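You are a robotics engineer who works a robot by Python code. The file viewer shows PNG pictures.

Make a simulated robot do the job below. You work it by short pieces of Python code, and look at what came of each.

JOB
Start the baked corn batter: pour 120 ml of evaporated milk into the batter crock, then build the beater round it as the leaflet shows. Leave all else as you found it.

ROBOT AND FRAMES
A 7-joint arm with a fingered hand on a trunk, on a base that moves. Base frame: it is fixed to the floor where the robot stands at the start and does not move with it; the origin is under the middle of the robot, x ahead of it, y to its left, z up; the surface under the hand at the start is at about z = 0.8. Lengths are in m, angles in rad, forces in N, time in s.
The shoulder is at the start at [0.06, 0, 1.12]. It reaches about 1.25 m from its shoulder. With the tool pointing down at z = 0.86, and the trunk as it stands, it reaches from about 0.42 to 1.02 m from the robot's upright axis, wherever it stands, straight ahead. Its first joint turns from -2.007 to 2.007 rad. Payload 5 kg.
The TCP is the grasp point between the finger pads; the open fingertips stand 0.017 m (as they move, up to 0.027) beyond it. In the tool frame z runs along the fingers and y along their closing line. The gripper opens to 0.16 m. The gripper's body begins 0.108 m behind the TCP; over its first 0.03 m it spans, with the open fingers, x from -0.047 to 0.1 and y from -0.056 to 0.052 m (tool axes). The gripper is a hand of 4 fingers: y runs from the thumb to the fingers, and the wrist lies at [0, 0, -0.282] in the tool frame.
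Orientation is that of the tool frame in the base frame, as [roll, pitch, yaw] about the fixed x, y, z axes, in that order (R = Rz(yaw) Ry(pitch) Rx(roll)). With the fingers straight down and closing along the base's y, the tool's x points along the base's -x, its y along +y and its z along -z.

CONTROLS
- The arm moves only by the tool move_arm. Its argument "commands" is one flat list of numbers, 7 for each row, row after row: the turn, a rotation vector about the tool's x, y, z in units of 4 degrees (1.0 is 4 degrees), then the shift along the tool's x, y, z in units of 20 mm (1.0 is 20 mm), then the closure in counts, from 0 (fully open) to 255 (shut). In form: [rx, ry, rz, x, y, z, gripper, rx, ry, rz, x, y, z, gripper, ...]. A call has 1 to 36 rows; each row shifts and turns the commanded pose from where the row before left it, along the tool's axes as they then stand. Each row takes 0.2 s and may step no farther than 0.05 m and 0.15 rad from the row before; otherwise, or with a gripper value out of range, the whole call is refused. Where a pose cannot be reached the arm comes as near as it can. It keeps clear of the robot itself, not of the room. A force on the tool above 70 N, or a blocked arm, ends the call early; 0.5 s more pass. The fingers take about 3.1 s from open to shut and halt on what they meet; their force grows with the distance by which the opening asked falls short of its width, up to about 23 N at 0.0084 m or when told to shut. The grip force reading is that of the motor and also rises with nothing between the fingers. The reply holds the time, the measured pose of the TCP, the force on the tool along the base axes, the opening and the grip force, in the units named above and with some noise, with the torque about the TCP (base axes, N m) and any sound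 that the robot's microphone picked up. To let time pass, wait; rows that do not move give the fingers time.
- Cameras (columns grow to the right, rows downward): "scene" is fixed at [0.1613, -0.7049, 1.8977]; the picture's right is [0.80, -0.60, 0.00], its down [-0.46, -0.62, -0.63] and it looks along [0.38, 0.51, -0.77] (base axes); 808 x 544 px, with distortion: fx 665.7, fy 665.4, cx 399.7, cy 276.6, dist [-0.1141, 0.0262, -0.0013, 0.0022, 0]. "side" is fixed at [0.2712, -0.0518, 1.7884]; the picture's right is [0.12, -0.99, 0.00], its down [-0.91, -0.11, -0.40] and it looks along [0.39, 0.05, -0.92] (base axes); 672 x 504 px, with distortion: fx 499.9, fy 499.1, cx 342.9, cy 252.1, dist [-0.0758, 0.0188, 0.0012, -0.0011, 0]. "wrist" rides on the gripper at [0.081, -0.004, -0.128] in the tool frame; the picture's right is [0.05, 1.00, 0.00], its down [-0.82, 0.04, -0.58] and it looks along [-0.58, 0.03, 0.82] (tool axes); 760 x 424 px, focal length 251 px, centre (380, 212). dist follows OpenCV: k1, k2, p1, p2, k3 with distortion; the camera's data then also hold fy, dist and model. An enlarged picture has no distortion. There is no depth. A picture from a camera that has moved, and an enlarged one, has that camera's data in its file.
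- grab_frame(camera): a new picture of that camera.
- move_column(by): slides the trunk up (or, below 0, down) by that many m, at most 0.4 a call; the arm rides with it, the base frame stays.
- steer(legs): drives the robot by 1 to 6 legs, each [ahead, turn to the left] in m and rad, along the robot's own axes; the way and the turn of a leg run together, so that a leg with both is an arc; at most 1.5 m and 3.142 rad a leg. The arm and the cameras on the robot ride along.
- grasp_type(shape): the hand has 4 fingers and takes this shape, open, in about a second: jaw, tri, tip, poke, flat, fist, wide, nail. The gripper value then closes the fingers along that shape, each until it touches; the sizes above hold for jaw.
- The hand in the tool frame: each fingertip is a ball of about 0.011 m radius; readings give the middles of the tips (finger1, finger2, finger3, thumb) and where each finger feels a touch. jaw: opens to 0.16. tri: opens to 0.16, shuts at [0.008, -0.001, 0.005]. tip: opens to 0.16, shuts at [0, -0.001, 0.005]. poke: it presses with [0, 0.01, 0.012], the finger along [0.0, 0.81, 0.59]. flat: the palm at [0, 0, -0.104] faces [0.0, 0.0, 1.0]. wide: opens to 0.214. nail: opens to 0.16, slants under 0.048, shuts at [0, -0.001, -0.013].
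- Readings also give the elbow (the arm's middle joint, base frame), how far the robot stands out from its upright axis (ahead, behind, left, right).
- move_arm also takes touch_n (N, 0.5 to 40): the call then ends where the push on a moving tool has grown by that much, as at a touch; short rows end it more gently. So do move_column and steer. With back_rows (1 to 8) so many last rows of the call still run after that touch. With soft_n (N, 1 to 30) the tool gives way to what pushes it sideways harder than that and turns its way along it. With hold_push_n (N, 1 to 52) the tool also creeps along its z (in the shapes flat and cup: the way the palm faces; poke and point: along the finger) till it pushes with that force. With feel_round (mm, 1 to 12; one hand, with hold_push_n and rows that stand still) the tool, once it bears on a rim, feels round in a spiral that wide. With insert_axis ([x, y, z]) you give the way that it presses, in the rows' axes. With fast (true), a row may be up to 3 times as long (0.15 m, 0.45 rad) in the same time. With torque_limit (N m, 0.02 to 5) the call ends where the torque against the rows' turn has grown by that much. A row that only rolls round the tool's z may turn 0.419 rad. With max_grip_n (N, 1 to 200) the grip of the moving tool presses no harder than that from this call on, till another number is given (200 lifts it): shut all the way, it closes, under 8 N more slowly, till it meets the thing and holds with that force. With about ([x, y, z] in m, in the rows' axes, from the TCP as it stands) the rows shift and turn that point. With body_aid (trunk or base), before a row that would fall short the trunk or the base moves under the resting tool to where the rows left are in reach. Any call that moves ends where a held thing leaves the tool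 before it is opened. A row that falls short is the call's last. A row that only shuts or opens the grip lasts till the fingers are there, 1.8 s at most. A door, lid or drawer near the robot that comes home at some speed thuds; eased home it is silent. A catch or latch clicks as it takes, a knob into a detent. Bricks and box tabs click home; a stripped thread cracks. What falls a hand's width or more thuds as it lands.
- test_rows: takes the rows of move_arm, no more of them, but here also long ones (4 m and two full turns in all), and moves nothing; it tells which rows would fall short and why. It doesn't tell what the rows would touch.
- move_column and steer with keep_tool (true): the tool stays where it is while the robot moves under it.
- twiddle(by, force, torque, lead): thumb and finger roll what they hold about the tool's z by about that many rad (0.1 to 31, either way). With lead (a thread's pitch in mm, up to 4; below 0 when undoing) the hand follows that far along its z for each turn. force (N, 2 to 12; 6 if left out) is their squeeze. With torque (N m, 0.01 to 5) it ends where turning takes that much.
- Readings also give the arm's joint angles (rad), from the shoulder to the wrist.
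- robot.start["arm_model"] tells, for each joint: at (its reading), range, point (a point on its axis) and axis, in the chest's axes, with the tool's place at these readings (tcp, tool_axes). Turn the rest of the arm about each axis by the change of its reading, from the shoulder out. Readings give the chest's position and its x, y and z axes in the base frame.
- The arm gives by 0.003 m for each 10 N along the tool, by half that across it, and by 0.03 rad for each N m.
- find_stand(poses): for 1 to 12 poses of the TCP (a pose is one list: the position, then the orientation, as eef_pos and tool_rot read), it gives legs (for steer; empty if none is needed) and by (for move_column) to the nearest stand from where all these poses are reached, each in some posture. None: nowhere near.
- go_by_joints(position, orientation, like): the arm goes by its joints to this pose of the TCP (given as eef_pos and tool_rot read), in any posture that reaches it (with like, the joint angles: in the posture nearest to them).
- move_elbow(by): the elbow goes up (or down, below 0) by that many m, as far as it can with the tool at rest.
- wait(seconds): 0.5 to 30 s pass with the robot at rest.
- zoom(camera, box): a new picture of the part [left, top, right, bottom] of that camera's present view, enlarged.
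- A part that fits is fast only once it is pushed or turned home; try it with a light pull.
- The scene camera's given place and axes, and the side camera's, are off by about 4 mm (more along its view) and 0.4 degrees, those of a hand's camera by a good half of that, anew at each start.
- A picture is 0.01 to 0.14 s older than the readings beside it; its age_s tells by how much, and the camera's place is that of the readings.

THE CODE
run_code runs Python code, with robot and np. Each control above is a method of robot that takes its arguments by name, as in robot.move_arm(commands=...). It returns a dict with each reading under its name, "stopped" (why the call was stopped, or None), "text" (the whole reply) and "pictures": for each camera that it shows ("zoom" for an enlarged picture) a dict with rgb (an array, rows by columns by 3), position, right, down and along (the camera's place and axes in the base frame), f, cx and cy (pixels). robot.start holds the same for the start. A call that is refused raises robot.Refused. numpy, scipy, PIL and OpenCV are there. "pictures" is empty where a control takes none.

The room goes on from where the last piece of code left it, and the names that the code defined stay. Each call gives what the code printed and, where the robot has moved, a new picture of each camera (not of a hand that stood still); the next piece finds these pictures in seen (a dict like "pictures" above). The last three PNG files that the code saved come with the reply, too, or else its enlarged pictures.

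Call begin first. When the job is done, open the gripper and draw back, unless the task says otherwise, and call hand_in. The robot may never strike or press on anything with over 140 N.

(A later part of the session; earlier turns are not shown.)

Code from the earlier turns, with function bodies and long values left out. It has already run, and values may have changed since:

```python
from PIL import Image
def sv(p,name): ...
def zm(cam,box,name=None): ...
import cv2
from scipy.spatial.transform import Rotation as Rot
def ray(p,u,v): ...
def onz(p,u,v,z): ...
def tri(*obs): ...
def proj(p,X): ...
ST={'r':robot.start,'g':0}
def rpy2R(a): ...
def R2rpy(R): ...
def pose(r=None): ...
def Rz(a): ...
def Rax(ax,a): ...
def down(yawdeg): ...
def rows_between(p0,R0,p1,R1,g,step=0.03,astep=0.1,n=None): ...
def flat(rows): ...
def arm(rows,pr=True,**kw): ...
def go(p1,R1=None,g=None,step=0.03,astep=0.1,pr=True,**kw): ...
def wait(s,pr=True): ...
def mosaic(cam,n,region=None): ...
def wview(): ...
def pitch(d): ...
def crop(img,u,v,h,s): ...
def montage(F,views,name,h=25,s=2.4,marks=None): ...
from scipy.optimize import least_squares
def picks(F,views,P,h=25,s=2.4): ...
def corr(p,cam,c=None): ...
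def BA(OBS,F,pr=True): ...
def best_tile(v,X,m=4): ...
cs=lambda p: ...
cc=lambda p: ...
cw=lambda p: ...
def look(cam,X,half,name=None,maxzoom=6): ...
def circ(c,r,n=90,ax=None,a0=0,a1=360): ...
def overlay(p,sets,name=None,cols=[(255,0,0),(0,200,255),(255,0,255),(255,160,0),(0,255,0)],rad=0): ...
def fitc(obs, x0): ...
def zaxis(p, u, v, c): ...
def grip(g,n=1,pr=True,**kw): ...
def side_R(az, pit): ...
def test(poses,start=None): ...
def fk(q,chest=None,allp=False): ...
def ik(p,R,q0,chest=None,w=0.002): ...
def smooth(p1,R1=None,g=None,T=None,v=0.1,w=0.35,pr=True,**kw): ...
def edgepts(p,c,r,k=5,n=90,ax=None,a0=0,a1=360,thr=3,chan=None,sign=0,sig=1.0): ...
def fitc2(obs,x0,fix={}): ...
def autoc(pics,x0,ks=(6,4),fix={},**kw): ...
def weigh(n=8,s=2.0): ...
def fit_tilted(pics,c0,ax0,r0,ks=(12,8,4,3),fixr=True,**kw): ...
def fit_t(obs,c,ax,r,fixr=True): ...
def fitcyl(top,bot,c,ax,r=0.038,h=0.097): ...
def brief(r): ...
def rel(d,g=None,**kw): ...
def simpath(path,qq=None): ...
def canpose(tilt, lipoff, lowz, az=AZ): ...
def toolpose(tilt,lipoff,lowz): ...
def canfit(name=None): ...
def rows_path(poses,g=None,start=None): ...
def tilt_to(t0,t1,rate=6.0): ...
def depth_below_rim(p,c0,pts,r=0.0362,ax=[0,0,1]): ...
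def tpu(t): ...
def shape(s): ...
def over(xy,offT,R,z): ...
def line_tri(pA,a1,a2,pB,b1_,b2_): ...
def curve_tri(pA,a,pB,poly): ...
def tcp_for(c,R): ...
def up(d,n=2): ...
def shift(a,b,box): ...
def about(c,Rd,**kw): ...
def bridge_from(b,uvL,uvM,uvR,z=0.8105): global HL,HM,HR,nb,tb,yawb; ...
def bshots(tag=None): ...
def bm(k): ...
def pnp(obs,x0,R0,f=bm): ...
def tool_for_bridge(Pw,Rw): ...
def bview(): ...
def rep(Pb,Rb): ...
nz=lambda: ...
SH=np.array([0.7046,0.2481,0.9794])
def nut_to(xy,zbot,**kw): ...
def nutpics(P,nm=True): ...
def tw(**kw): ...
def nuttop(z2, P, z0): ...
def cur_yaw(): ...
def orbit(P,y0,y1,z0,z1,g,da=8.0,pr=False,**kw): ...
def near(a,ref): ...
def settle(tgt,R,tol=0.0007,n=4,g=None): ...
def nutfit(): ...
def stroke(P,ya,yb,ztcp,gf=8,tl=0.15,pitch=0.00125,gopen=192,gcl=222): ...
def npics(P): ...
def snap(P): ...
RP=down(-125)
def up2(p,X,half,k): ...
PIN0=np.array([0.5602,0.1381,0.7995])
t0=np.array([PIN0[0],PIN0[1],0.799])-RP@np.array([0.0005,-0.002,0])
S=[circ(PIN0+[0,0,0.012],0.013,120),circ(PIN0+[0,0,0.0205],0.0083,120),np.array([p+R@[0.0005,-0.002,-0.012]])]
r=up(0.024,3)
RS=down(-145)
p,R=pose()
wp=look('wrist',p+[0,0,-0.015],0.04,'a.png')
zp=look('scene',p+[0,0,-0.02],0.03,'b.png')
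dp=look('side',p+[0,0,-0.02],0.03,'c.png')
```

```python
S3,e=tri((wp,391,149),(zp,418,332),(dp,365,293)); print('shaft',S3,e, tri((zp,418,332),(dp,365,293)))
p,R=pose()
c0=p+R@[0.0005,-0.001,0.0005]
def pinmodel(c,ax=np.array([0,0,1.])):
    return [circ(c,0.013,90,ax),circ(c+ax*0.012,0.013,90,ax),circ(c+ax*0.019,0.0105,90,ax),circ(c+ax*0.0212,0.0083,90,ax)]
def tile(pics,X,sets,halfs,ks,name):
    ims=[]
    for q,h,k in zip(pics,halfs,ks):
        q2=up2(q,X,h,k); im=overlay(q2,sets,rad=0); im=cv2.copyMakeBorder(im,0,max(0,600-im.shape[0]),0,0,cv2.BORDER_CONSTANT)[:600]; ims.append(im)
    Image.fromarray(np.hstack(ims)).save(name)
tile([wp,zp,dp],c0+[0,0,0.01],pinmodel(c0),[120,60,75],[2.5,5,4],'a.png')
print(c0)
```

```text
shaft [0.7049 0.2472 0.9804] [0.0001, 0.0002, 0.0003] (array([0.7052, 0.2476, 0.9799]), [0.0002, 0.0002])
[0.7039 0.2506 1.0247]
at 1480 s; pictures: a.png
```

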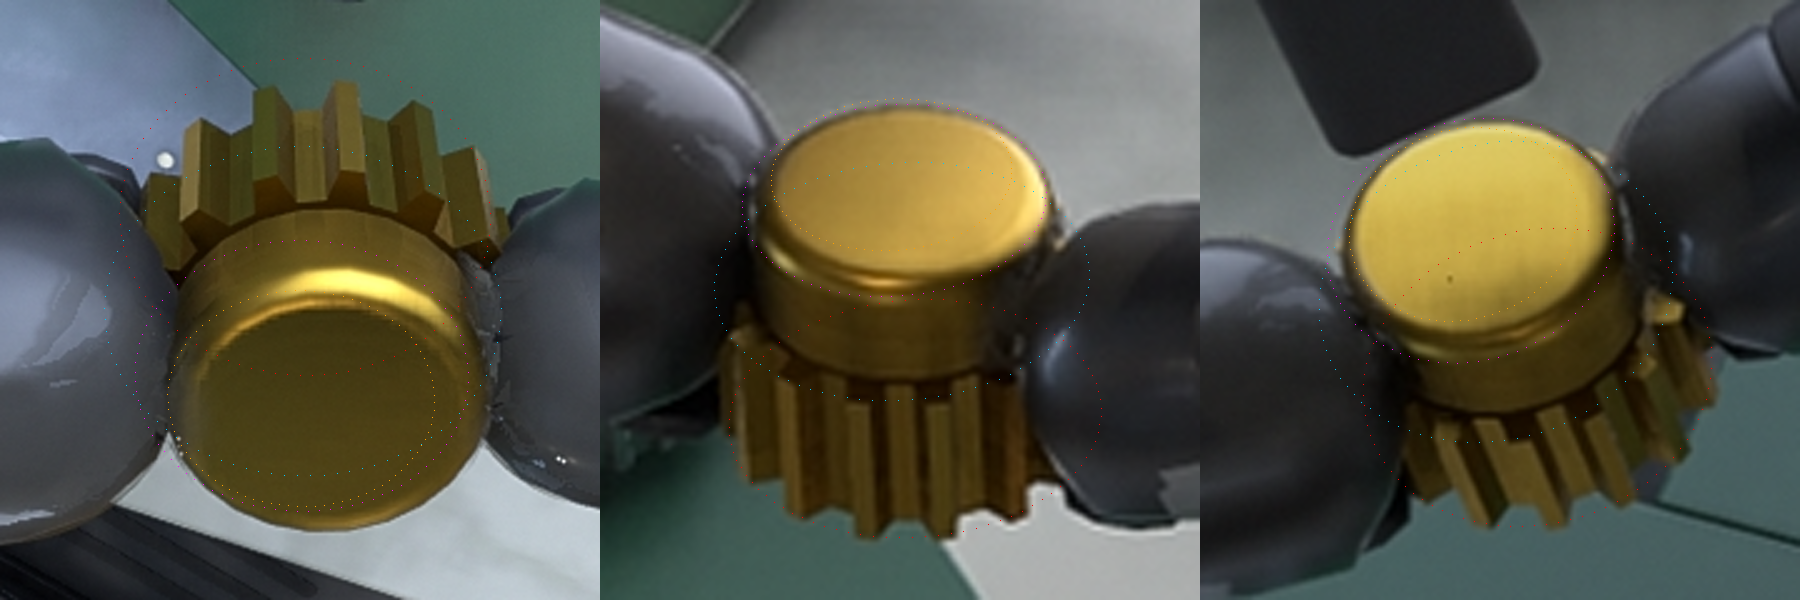

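```python
Xc=c0+[0,0,0.01]
qw,qs,qd=up2(wp,Xc,120,2.5),up2(zp,Xc,60,5),up2(dp,Xc,75,4)
O=[(qw,0,[(344,83),(266,88),(421,104),(196,122),(480,152),(155,176)]),(qw,0.012,[(352,172),(265,178),(437,197),(190,212),(499,245)]),
   (qs,0,[(260,538),(343,538),(192,517),(416,519),(145,478)]),(qs,0.012,[(258,406),(338,406),(185,380),(138,337)]),
   (qd,0,[(290,526),(358,527),(426,502),(483,456),(514,398),(230,497)])]
def fitcyl(O,c0,r):
    def res(x):
        a=np.array([x[3],x[4],1]); a/=np.linalg.norm(a); out=[]
        for q,h,pts in O:
            c=x[:3]+a*h
            for u,v in pts:
                o,d=ray(q,u,v); P=o+d*((c-o)@a)/(d@a); out.append(np.linalg.norm(P-c)-r)
        return np.array(out)
    s=least_squares(res,list(c0)+[0,0],x_scale=[.001]*3+[.02]*2); return s.x,np.sqrt((s.fun**2).mean())
x,e=fitcyl(O,c0,0.013); print(x,e)
a=np.array([x[3],x[4],1]); a/=np.linalg.norm(a)
tile([wp,zp,dp],Xc,pinmodel(x[:3],a),[120,60,75],[2.5,5,4],'a.png')
PT=R.T@(x[:3]-p); print(PT,R.T@a)
```

```text
[ 0.7035  0.2493  1.0255  0.0121 -0.0307] 0.0003073380460288128
[-0.0006 -0.0002 -0.0003] [-0.0028  0.0314 -0.9995]
at 1480 s; pictures: a.png
```

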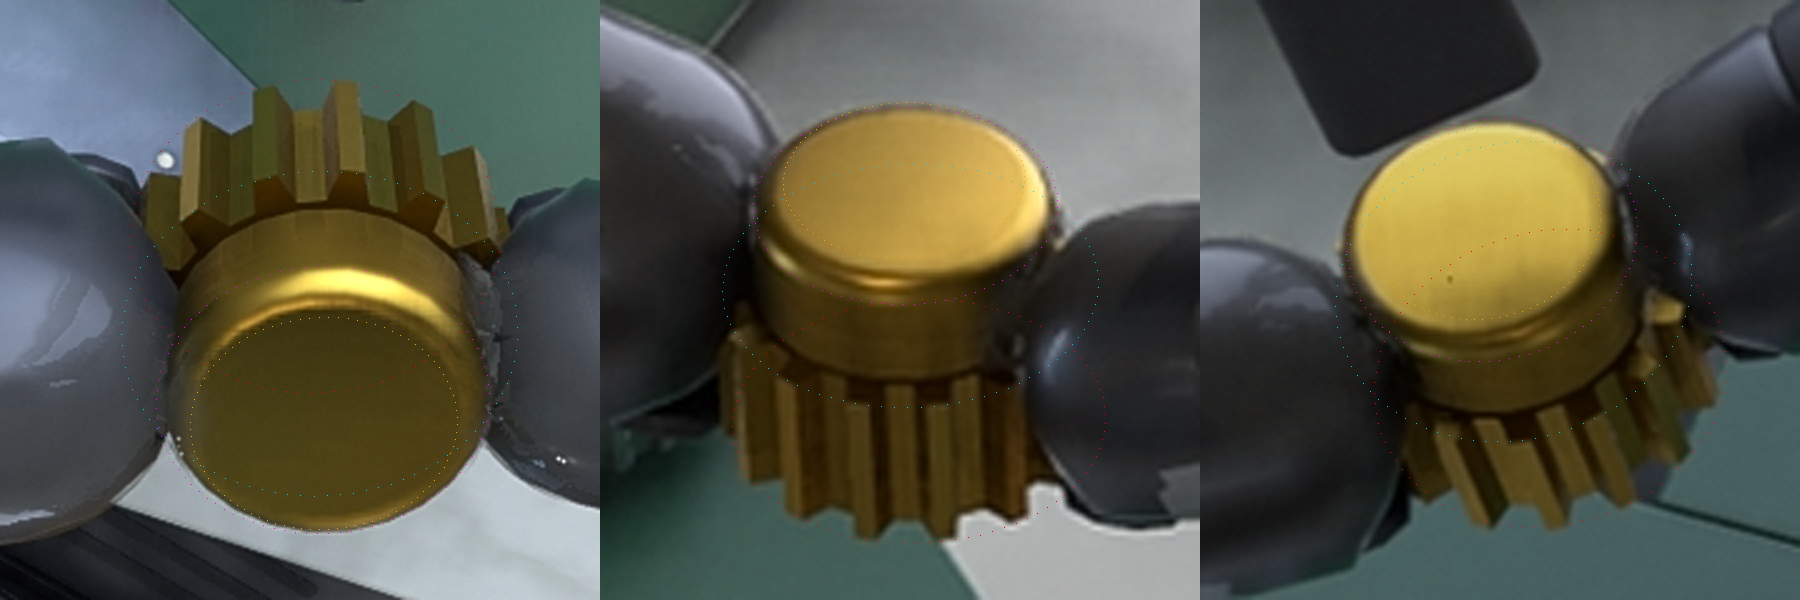

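```python
SH=np.array([0.7050,0.2474,0.9802])
at=R.T@a
def level(R,at):
    aw=R@at; rv=np.cross(aw,[0,0,1.]); return Rot.from_rotvec(rv).as_matrix()@R
RS2=level(down(-145),at)
tgt=SH+[0,0,0.003]-RS2@PT
go(tgt+[0,0,0.01],RS2,step=0.012); wait(0.5,False)
go(tgt,RS2,step=0.003,touch_n=2); wait(0.6,False)
def three(X,h=0.03): return look('wrist',X,h),look('scene',X,h),look('side',X,h)
p,R=pose(); wp,zp,dp=three(p)
print(p-tgt)
tile([wp,zp,dp],SH+[0,0,0.008],pinmodel(SH+[0,0,0.003]),[150,75,100],[2,4,3],'a.png')
```

```text
t=1481.3 pos=[0.7067 0.2451 0.9932] rpy=[178.4   0.2  35. ] F=[-0.5, 1.0, 0.0] M=[-0.01, -0.01, 0.02] w=0.0172 gf=8.7 | touch: [None, [-0.0005, 0.0105, -0.0122], None, [-0.0006, -0.0119, -0.0139]]
t=1483.0 pos=[0.7048 0.2496 0.9812] rpy=[178.3   0.2  35. ] F=[0.1, 0.2, -0.5] M=[-0.03, 0.02, 0.01] w=0.0172 gf=8.6 | touch: [None, [0.0003, 0.0101, -0.012], None, [0.0012, -0.013, -0.0139]]
[-0.0008  0.002  -0.0014]
at 1484 s; pictures: scene, wrist, side, a.png
```

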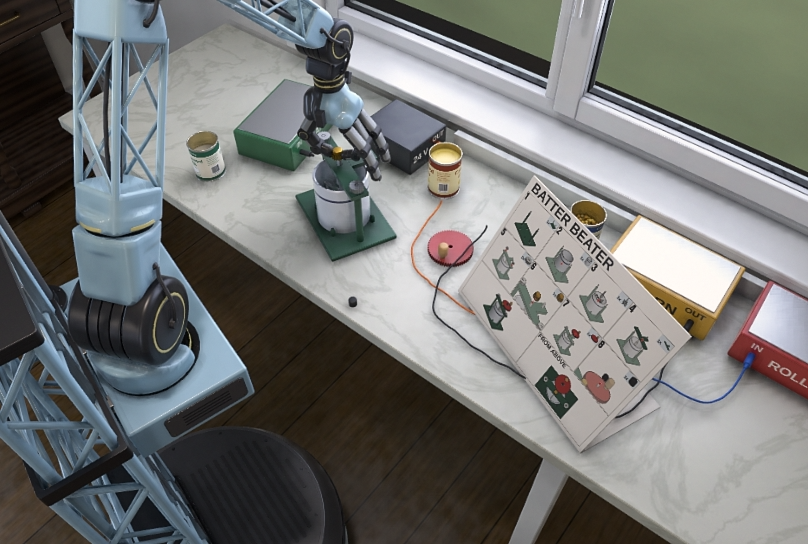

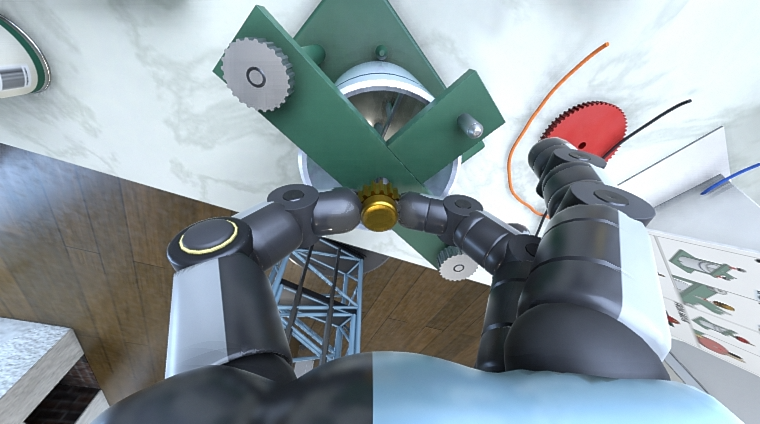

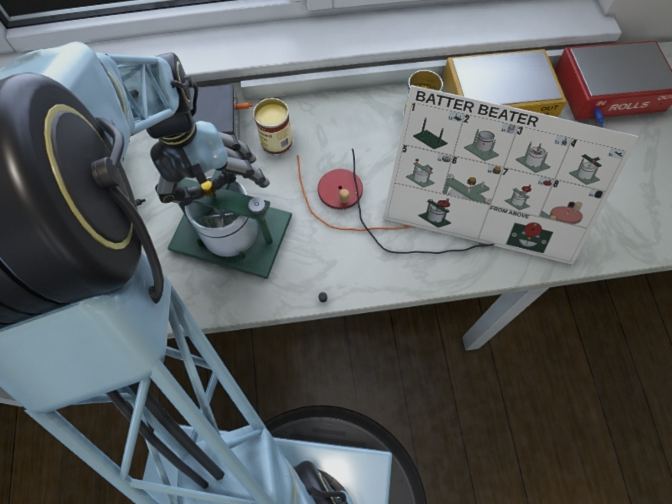

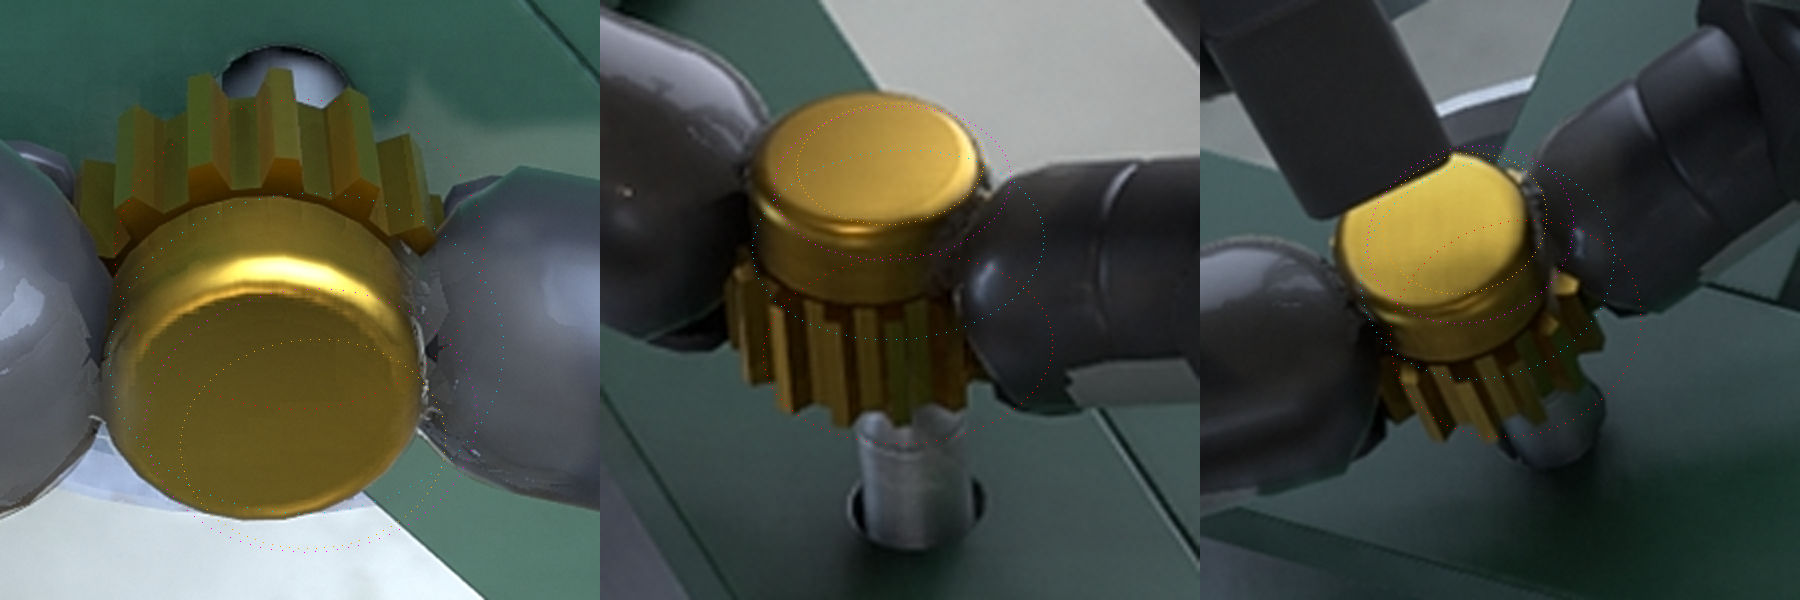

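```python
def offs(pics,X,halfs,ks,Xm,duv):
    A=[];b=[]
    for q,h,k,d in zip(pics,halfs,ks,duv):
        if d is None: continue
        q2=up2(q,X,h,k); u0=proj(q2,Xm)[0]
        J=np.stack([(proj(q2,Xm+e*0.001)[0]-u0) for e in np.eye(3)],1); s=np.linalg.norm(J)
        A.append(J/s); b.append(np.array(d)/s)
    A=np.vstack(A); b=np.concatenate(b); x=np.linalg.lstsq(A,b,rcond=None)[0]; return x*0.001,(A@x-b).round(2)
d,e=offs([wp,zp,dp],SH+[0,0,0.008],[150,75,100],[2,4,3],SH+[0,0,0.022],[(-45,-34),(-26,-12),(-31,3)]); print(d,e, p+R@PT-SH-[0,0,0.003])
def nudge(d,n=2,hold=3,**kw):
    v=pose()[1].T@np.array(d)/0.02/n
    return arm([[0,0,0,*v,ST['g']]]*n+[[0,0,0,0,0,0,ST['g']]]*hold,**kw)
nudge([-d[0],-d[1],0])
p,R=pose(); wp,zp,dp=three(p)
zb=(p+R@PT)[2]
print(p+R@PT-SH)
tile([wp,zp,dp],SH+[0,0,0.008],pinmodel(np.array([SH[0],SH[1],zb])),[150,75,100],[2,4,3],'a.png')
```

```text
[-0.0003  0.0035 -0.0009] [-0.08  0.06  0.16  0.04 -0.08  0.02] [-0.0008  0.002  -0.0014]
t=1484.8 pos=[0.7055 0.2452 0.9831] rpy=[178.4   0.1  35. ] F=[0.0, -0.2, 0.1] M=[-0.01, 0.0, -0.02] w=0.0172 gf=8.9 | mean force: [0.11, -0.19, -0.26] | touch: [None, [-0.0004, 0.01, -0.0127], None, [0.0014, -0.0116, -0.014]]
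[-0.0001 -0.0024  0.0032]
at 1485 s; pictures: scene, wrist, side, a.png
```

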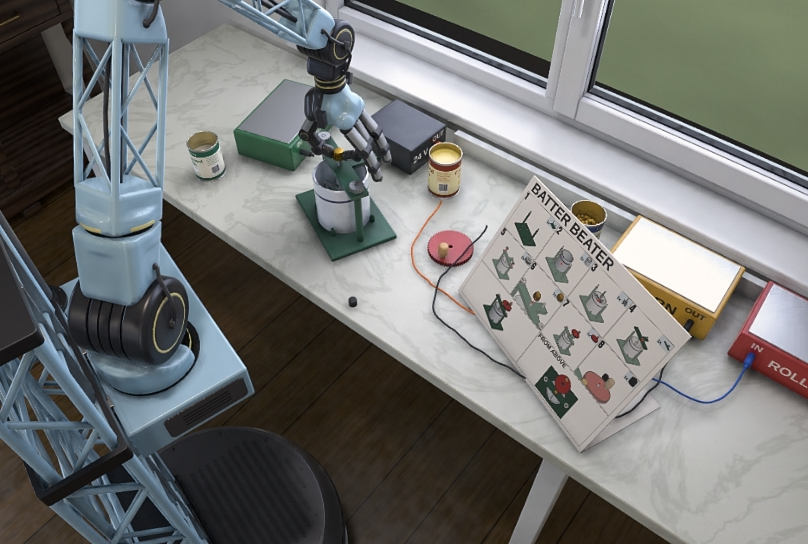

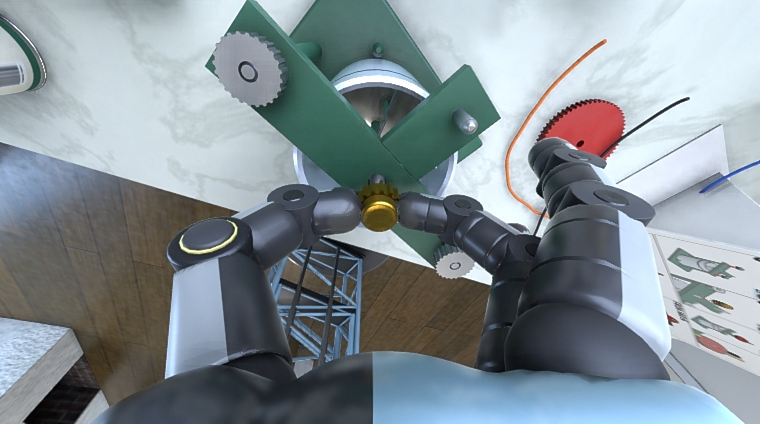

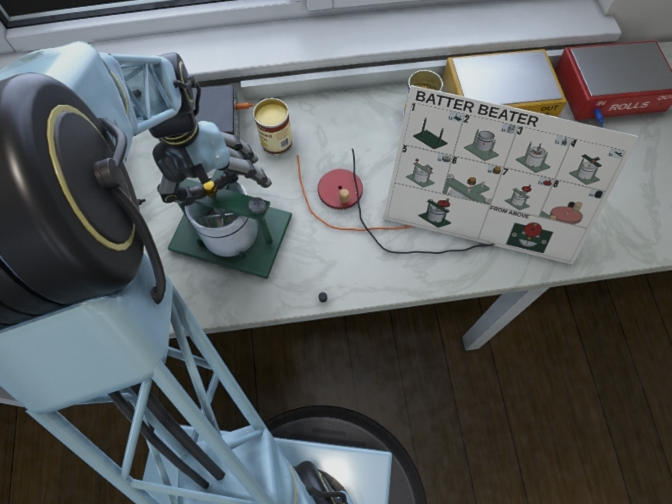

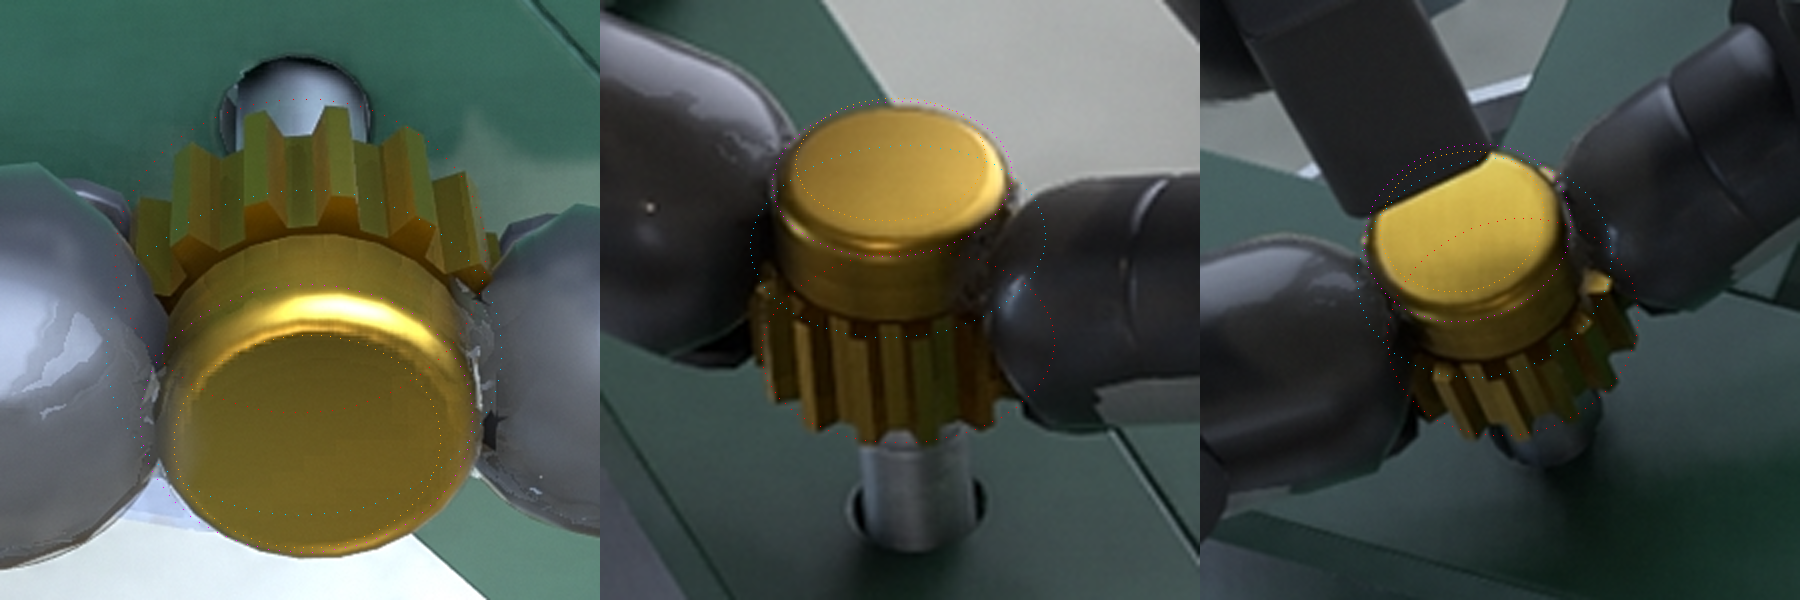

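```python
r=nudge([0,0,-0.016],n=16,hold=2,touch_n=3.5); r=wait(0.6)
p,R=pose(); wp,zp,dp=three(p)
zb=(p+R@PT)[2]
print(p+R@PT-SH,zb)
tile([wp,zp,dp],SH+[0,0,0.0],pinmodel(np.array([SH[0],SH[1],zb])),[150,75,100],[2,4,3],'a.png')
```

```text
t=1488.7 pos=[0.7053 0.2452 0.966 ] rpy=[178.3   0.1  35. ] F=[1.3, 1.9, -0.4] M=[0.0, 0.04, 0.0] w=0.0171 gf=8.8 | mean force: [-0.45, 2.17, -0.1] | touch: [None, [0.0002, 0.0107, -0.0114], None, [0.0002, -0.0133, -0.0135]]
t=1489.3 pos=[0.7054 0.2452 0.966 ] rpy=[178.3   0.2  35. ] F=[0.3, 2.1, 0.1] M=[-0.04, 0.01, 0.02] w=0.0171 gf=8.9 | mean force: [1.0, 2.73, 0.29] | touch: [None, [0.0001, 0.0095, -0.0124], None, [0.0001, -0.013, -0.0136]]
[-0.0002 -0.0024 -0.0139] 0.9663080421953777
at 1489 s; pictures: scene, wrist, side, a.png
```

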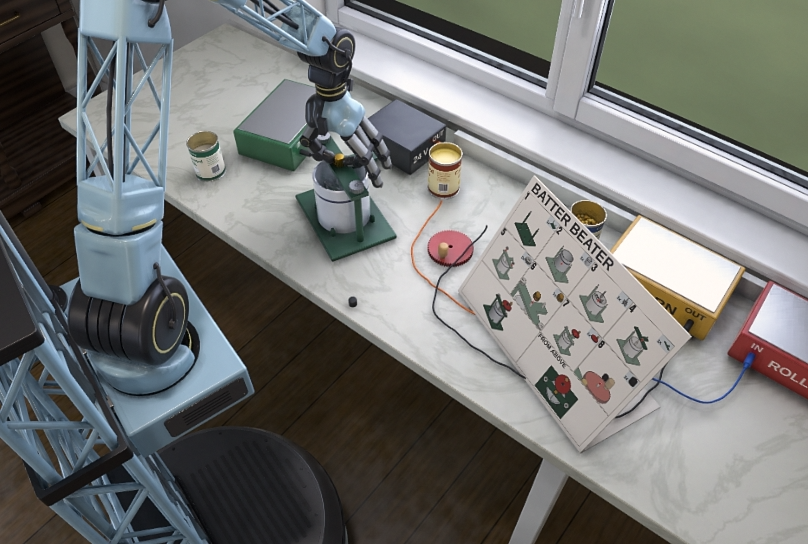

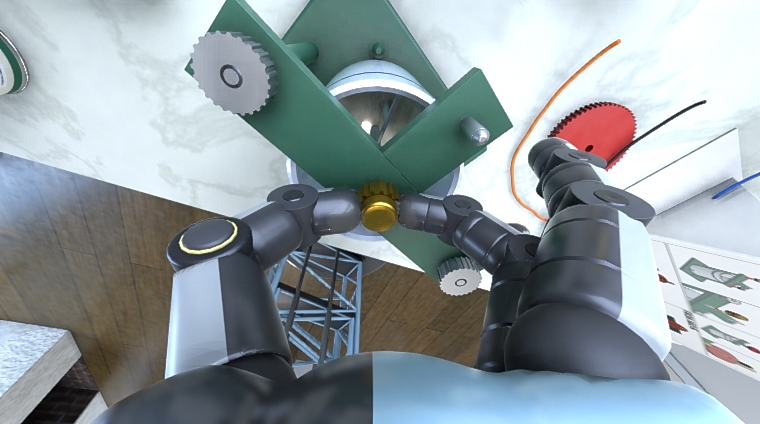

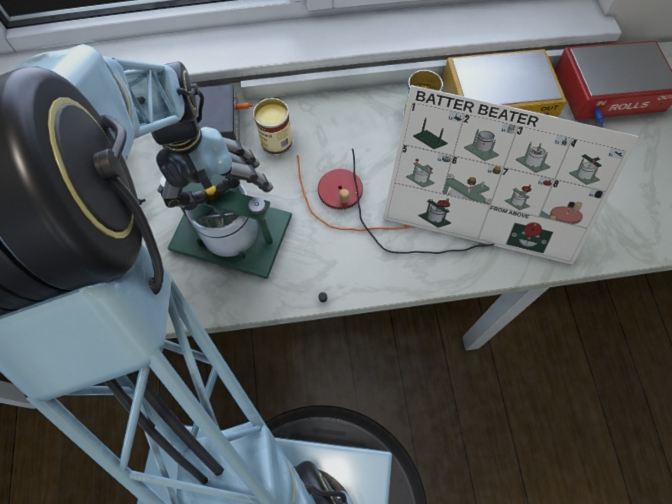

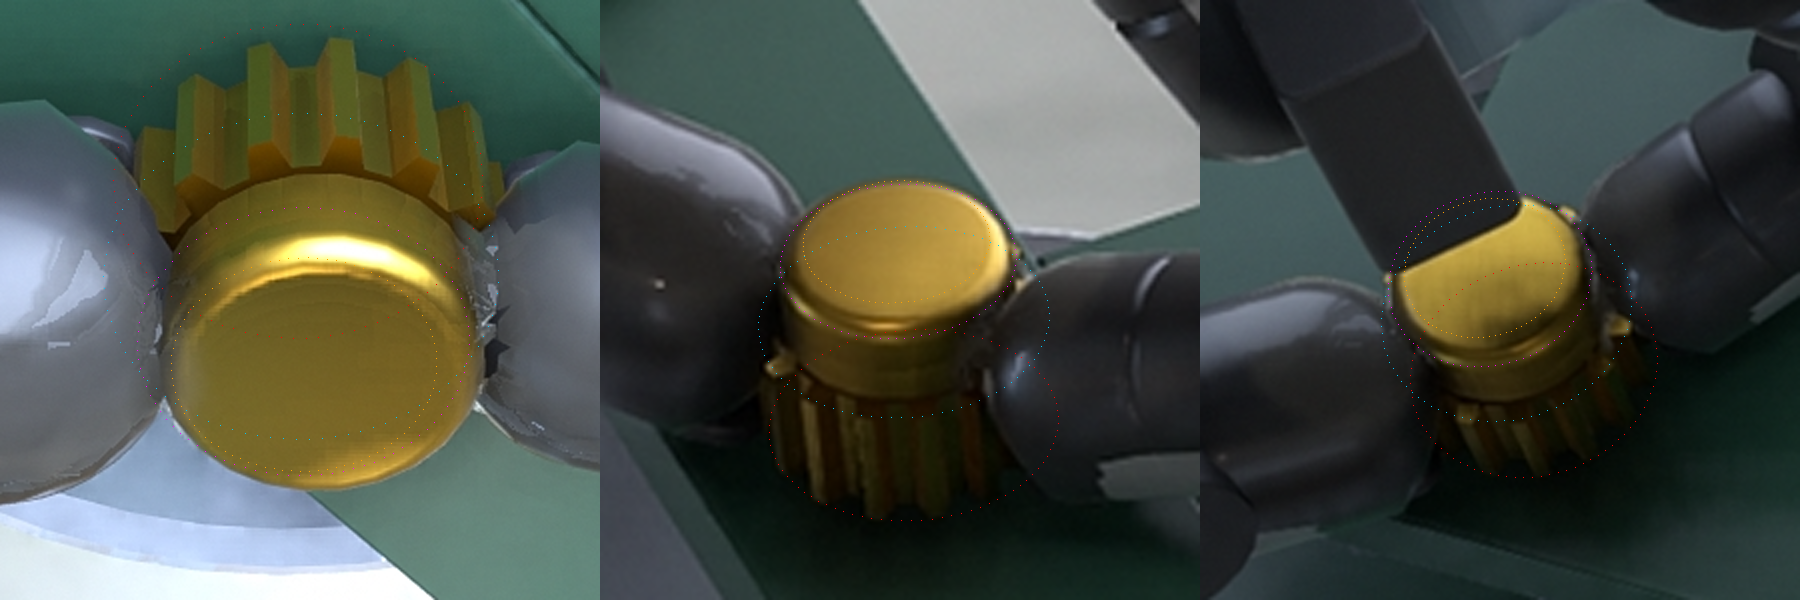

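```python
r=nudge([0,0,-0.005],n=8,hold=2,touch_n=5); print(r['text']); r=wait(0.6)
p,R=pose(); wp,zp,dp=three(p)
zb=(p+R@PT)[2]
print(p+R@PT-SH,zb)
tile([wp,zp,dp],SH+[0,0,0.0],pinmodel(np.array([SH[0],SH[1],0.9663])),[150,75,100],[2,4,3],'a.png')
```

```text
t=1491.5 pos=[0.7058 0.2446 0.9641] rpy=[178.4   0.1  35.1] F=[-0.4, 2.4, 2.7] M=[0.04, 0.06, 0.02] w=0.0173 gf=8.8 | mean force: [-0.26, 2.47, 2.57] | touch: [None, [-0.0001, 0.0094, -0.0127], None, [-0.0001, -0.0152, -0.0123]]
time: 1491.5
eef_pos: [0.7058, 0.2446, 0.9641]
tool_rot: [3.113, 0.001, 0.613]
wrist_force: [-0.4, 2.4, 2.7]
mean force: [-0.26, 2.47, 2.57]
moment: [0.04, 0.06, 0.02]
gripper_width: 0.0173
gripper_force: 8.8
shape: nail
fingertips: [[0.0297, 0.0942, 0.0041], [0.0005, 0.0177, -0.0117], [-0.0298, 0.0931, 0.0031], [-0.0003, -0.0226, -0.0137]]
touch: [-, [-0.0001, 0.0094, -0.0127], -, [-0.0001, -0.0152, -0.0123]]
joint angles: [-0.679, 0.428, -0.279, 1.998, 0.131, 0.733, 1.283]
elbow: [0.3743, 0.1426, 1.5539]
joints allow a turn about the tool's z of: [2.618, -5.411]
trunk travel left (down, up): [-0.475, 0.515]
robot x, y, heading: [0.118, -0.0005, 0.001]
stands out: [0.681, 0.31, 0.35, 0.35]
chest position: [0.1192, -0.0003, 1.1209]
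chest axes: [[1.0, 0.0001, 0.0], [-0.0001, 1.0, -0.0003], [0.0, 0.0003, 1.0]]
t=1492.1 pos=[0.7058 0.2446 0.9641] rpy=[178.4   0.1  35. ] F=[-0.2, 2.6, 2.3] M=[0.01, 0.03, -0.05] w=0.0173 gf=9.4 | mean force: [0.02, 2.88, 3.01] | touch: [None, [0.0002, 0.0101, -0.012], None, [-0.0002, -0.0144, -0.0118]]
[ 0.0002 -0.003  -0.0158] 0.9644070924272492
at 1492 s; pictures: scene, wrist, side, a.png
```

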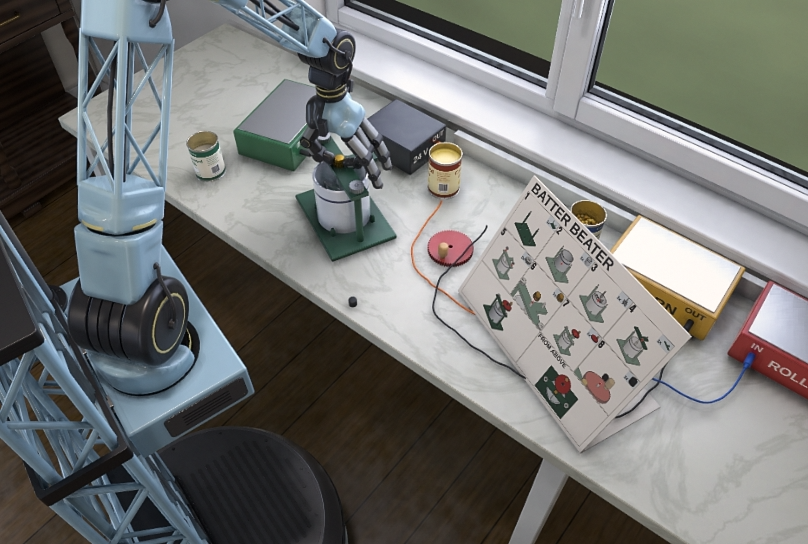

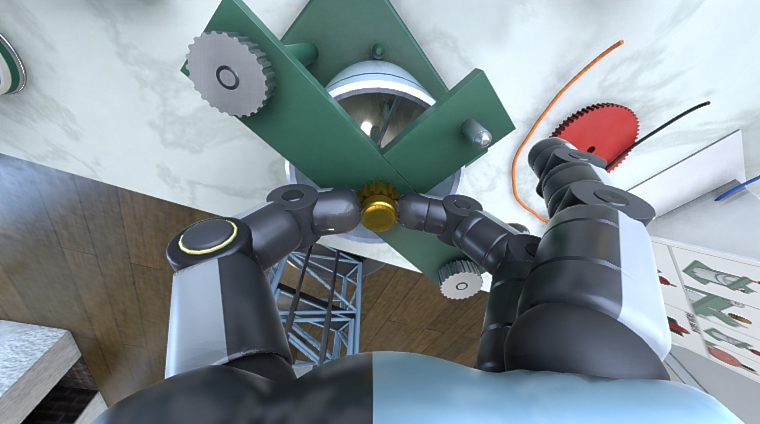

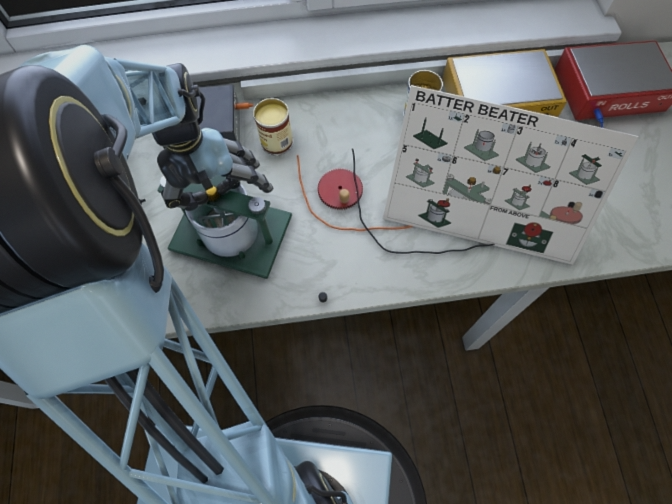

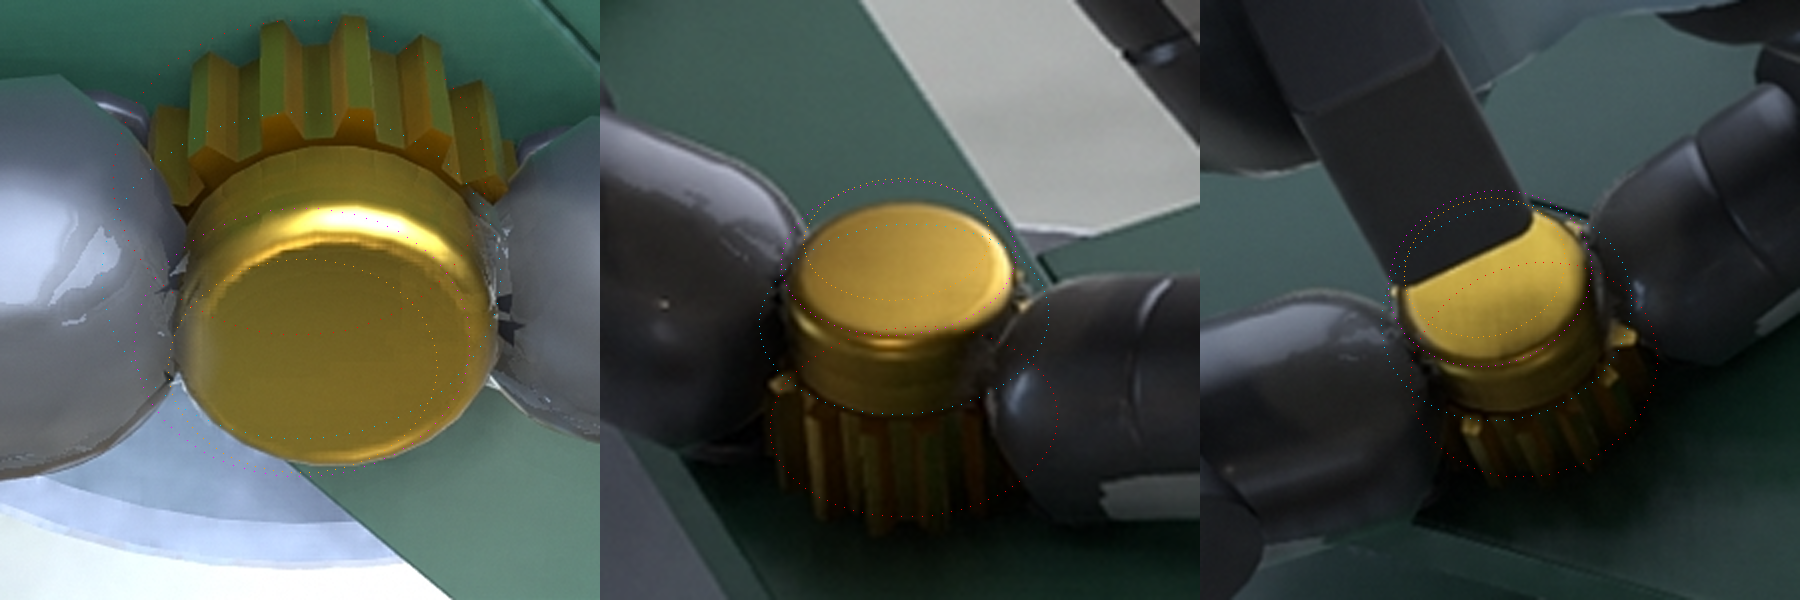

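```python
nudge([0,0.0012,0.0008],n=1,hold=1,pr=False)
grip(205,3,True)
up(0.035,3)
wait(0.5,False)
p,R=pose(); wp,zp,dp=three(SH)
tile([wp,zp,dp],SH+[0,0,-0.003],pinmodel(np.array([SH[0],SH[1],0.9645])),[120,75,100],[2.5,4,3],'a.png')
sv(zp,'b.png')
```

```text
t=1494.8 pos=[0.7056 0.2454 0.964 ] rpy=[178.6   0.   35. ] F=[-0.4, 0.3, 5.6] M=[0.15, 0.08, 0.02] w=0.0342 gf=0.1 | mean force: [0.08, -0.06, 3.51] | touch: [None, None, None, [0.0018, -0.0288, -0.0005]]
t=1496.1 pos=[0.7053 0.2452 0.9972] rpy=[178.2   0.5  35.1] F=[0.1, 0.8, -0.2] M=[-0.01, 0.02, 0.01] w=0.0323 gf=0.1 | mean force: [0.2, -0.27, 0.18]
at 1497 s; pictures: scene, wrist, side, a.png, b.png
```

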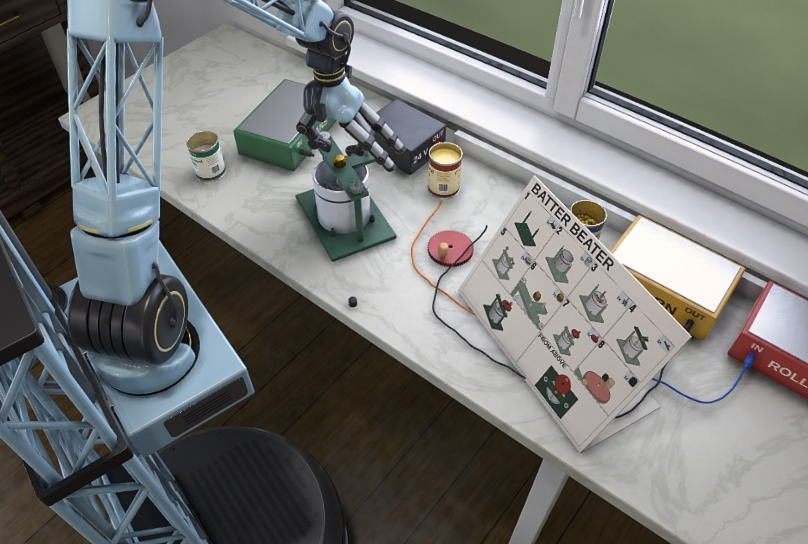

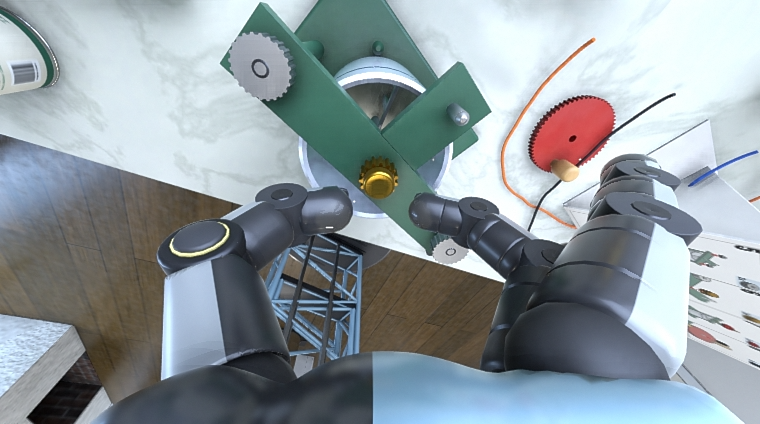

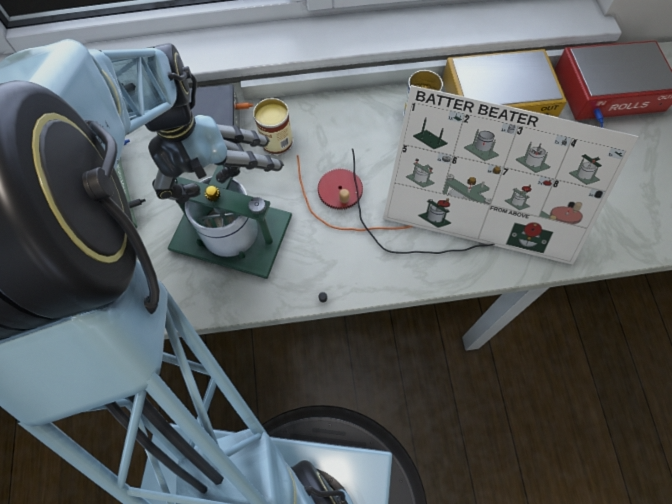

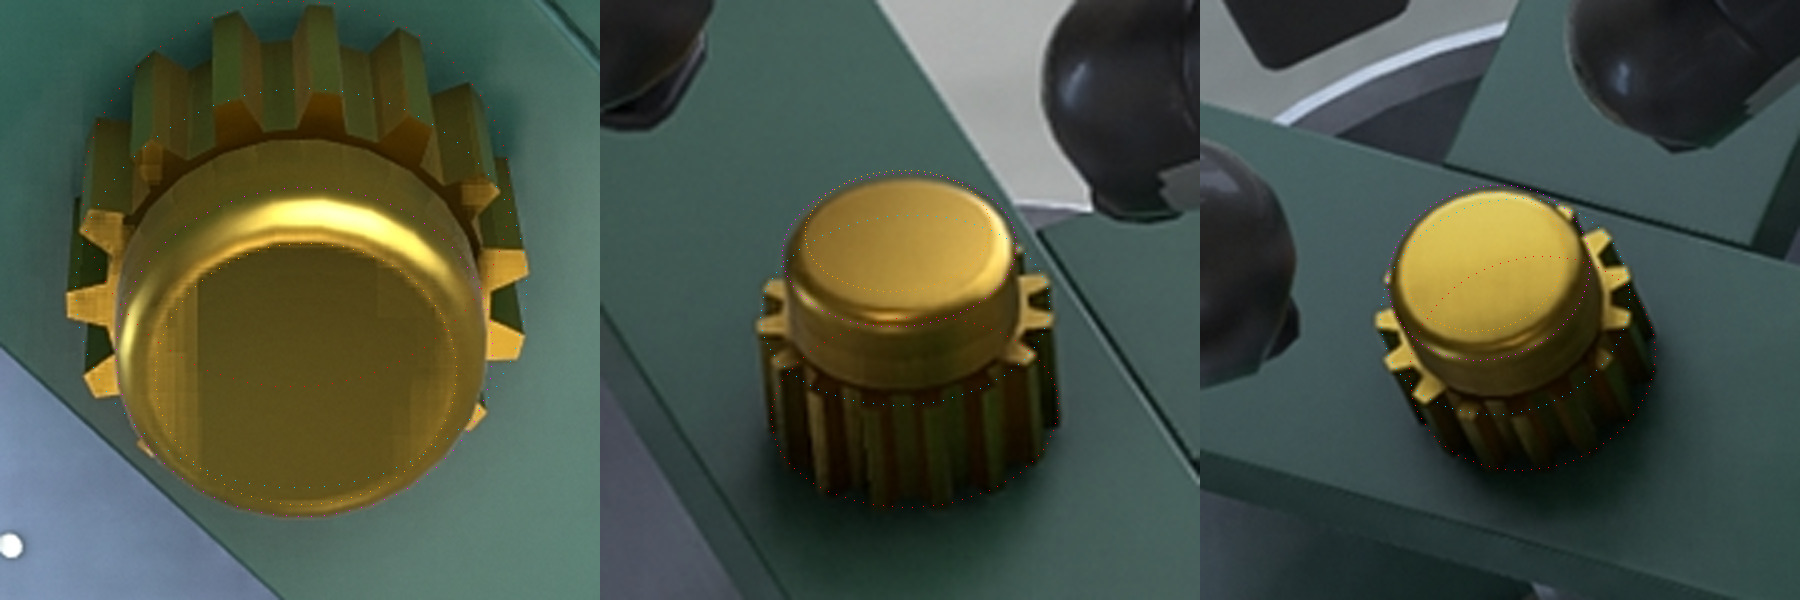

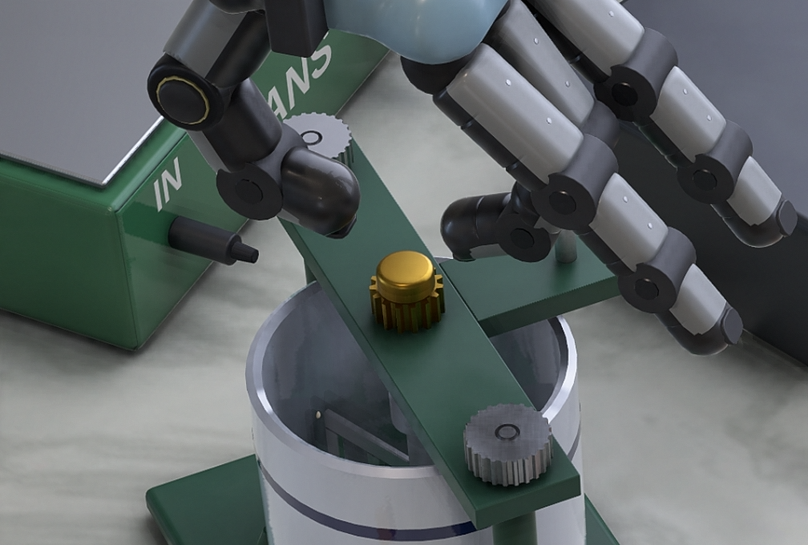

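```python
go(np.array([SH[0],SH[1],1.01])-down(-145)@[0,-0.001,0],down(-145))
r=grip(252,4,True,max_grip_n=15); print(r['fingertips'])
p,R=pose()
print([ (p+R@np.array(t)).round(3).tolist() for t in r['fingertips']])
```

```text
t=1497.3 pos=[0.7061 0.2477 1.0103] rpy=[179.9   0.1  35. ] F=[-0.4, 0.0, 0.2] M=[-0.03, 0.01, 0.04] w=0.0323 gf=0.1
t=1500.1 pos=[0.706  0.2476 1.0101] rpy=[179.9   0.1  35. ] F=[0.0, -0.6, 0.5] M=[0.0, 0.04, 0.0] w=0.0001 gf=15.1 | mean force: [0.19, 0.05, 0.06]
[[0.0299, 0.1091, -0.0031], [-0.0005, 0.006, -0.0119], [-0.03, 0.1088, -0.0028], [0.0002, -0.0113, -0.0153]]
[[0.793, 0.175, 1.013], [0.709, 0.242, 1.022], [0.744, 0.141, 1.013], [0.7, 0.257, 1.025]]
at 1500 s; pictures: scene, wrist, side
```

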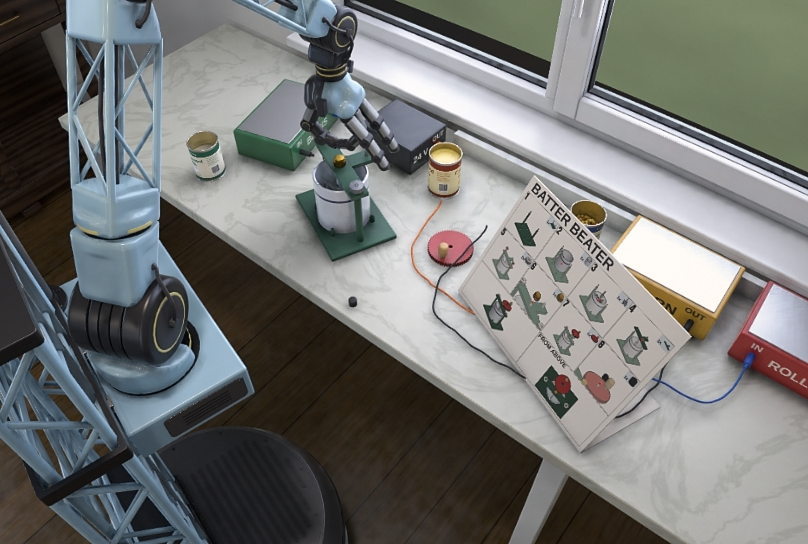

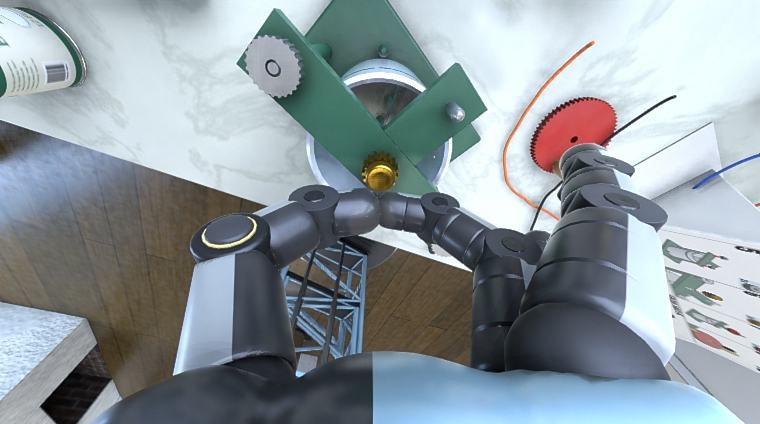

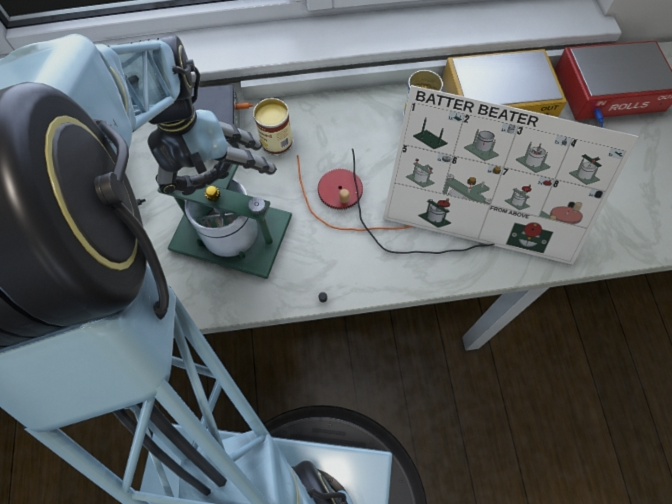

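```python
RS=down(-145)
tgt=np.array([SH[0],SH[1],0.992])-RS@[0,0.001,0]
go(tgt,RS,step=0.006,touch_n=3,pr=False); wait(0.5,False); print(settle(tgt,RS,0.001,2))
r=nudge([0,0,-0.012],n=10,hold=1,touch_n=2.5)
def pressteps(Fmax,n=16,dz=0.001):
    for i in range(n):
        r=nudge([0,0,-dz],n=1,hold=3,pr=False)
        print(r['eef_pos'],r['mean force'],r['fingertips'][1][2],r['fingertips'][3][2],r.get('touch'),[ (k,r[k]) for k in r if 'sound' in k or 'heard' in k or 'click' in k])
        if r['mean force'][2]>Fmax or r['stopped']: break
    return r
r=pressteps(17)
p,R=pose(); wp,zp,dp=three(SH)
tile([wp,zp,dp],SH+[0,0,-0.003],pinmodel(np.array([SH[0],SH[1],0.9645])),[120,75,100],[2.5,4,3],'a.png')
```

```text
[0.0004 0.0003 0.0006]
t=1506.8 pos=[0.7045 0.2485 0.9835] rpy=[179.7   0.   35.1] F=[-0.9, 0.0, 2.4] M=[-0.01, 0.0, 0.03] w=0.0001 gf=14.6 STOP:stopped in row 11: the force on the tool changed by as much as was asked; the commanded pose now lies on the r | heard: snap
[0.7045, 0.2485, 0.9835] [-0.24, 0.07, 3.37] -0.0123 -0.0153 None []
[0.7045, 0.2485, 0.9833] [-0.62, -0.6, 5.44] -0.0123 -0.0153 None []
[0.7046, 0.2485, 0.9832] [-0.75, -0.36, 8.06] -0.0123 -0.0153 None []
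[0.7044, 0.2483, 0.9835] [-0.65, -0.7, 10.23] -0.0131 -0.0153 None []
[0.7045, 0.2482, 0.9833] [-1.18, -0.56, 12.47] -0.0131 -0.0153 None []
[0.7045, 0.2482, 0.9831] [-0.81, -0.64, 15.03] -0.0131 -0.0153 None []
[0.7045, 0.2482, 0.9831] [-1.03, -0.4, 15.12] -0.0131 -0.0153 None []
[0.704, 0.2497, 0.9812] [-1.29, -0.68, 17.66] -0.0143 -0.0159 None []
at 1514 s; pictures: scene, wrist, side, a.png
```

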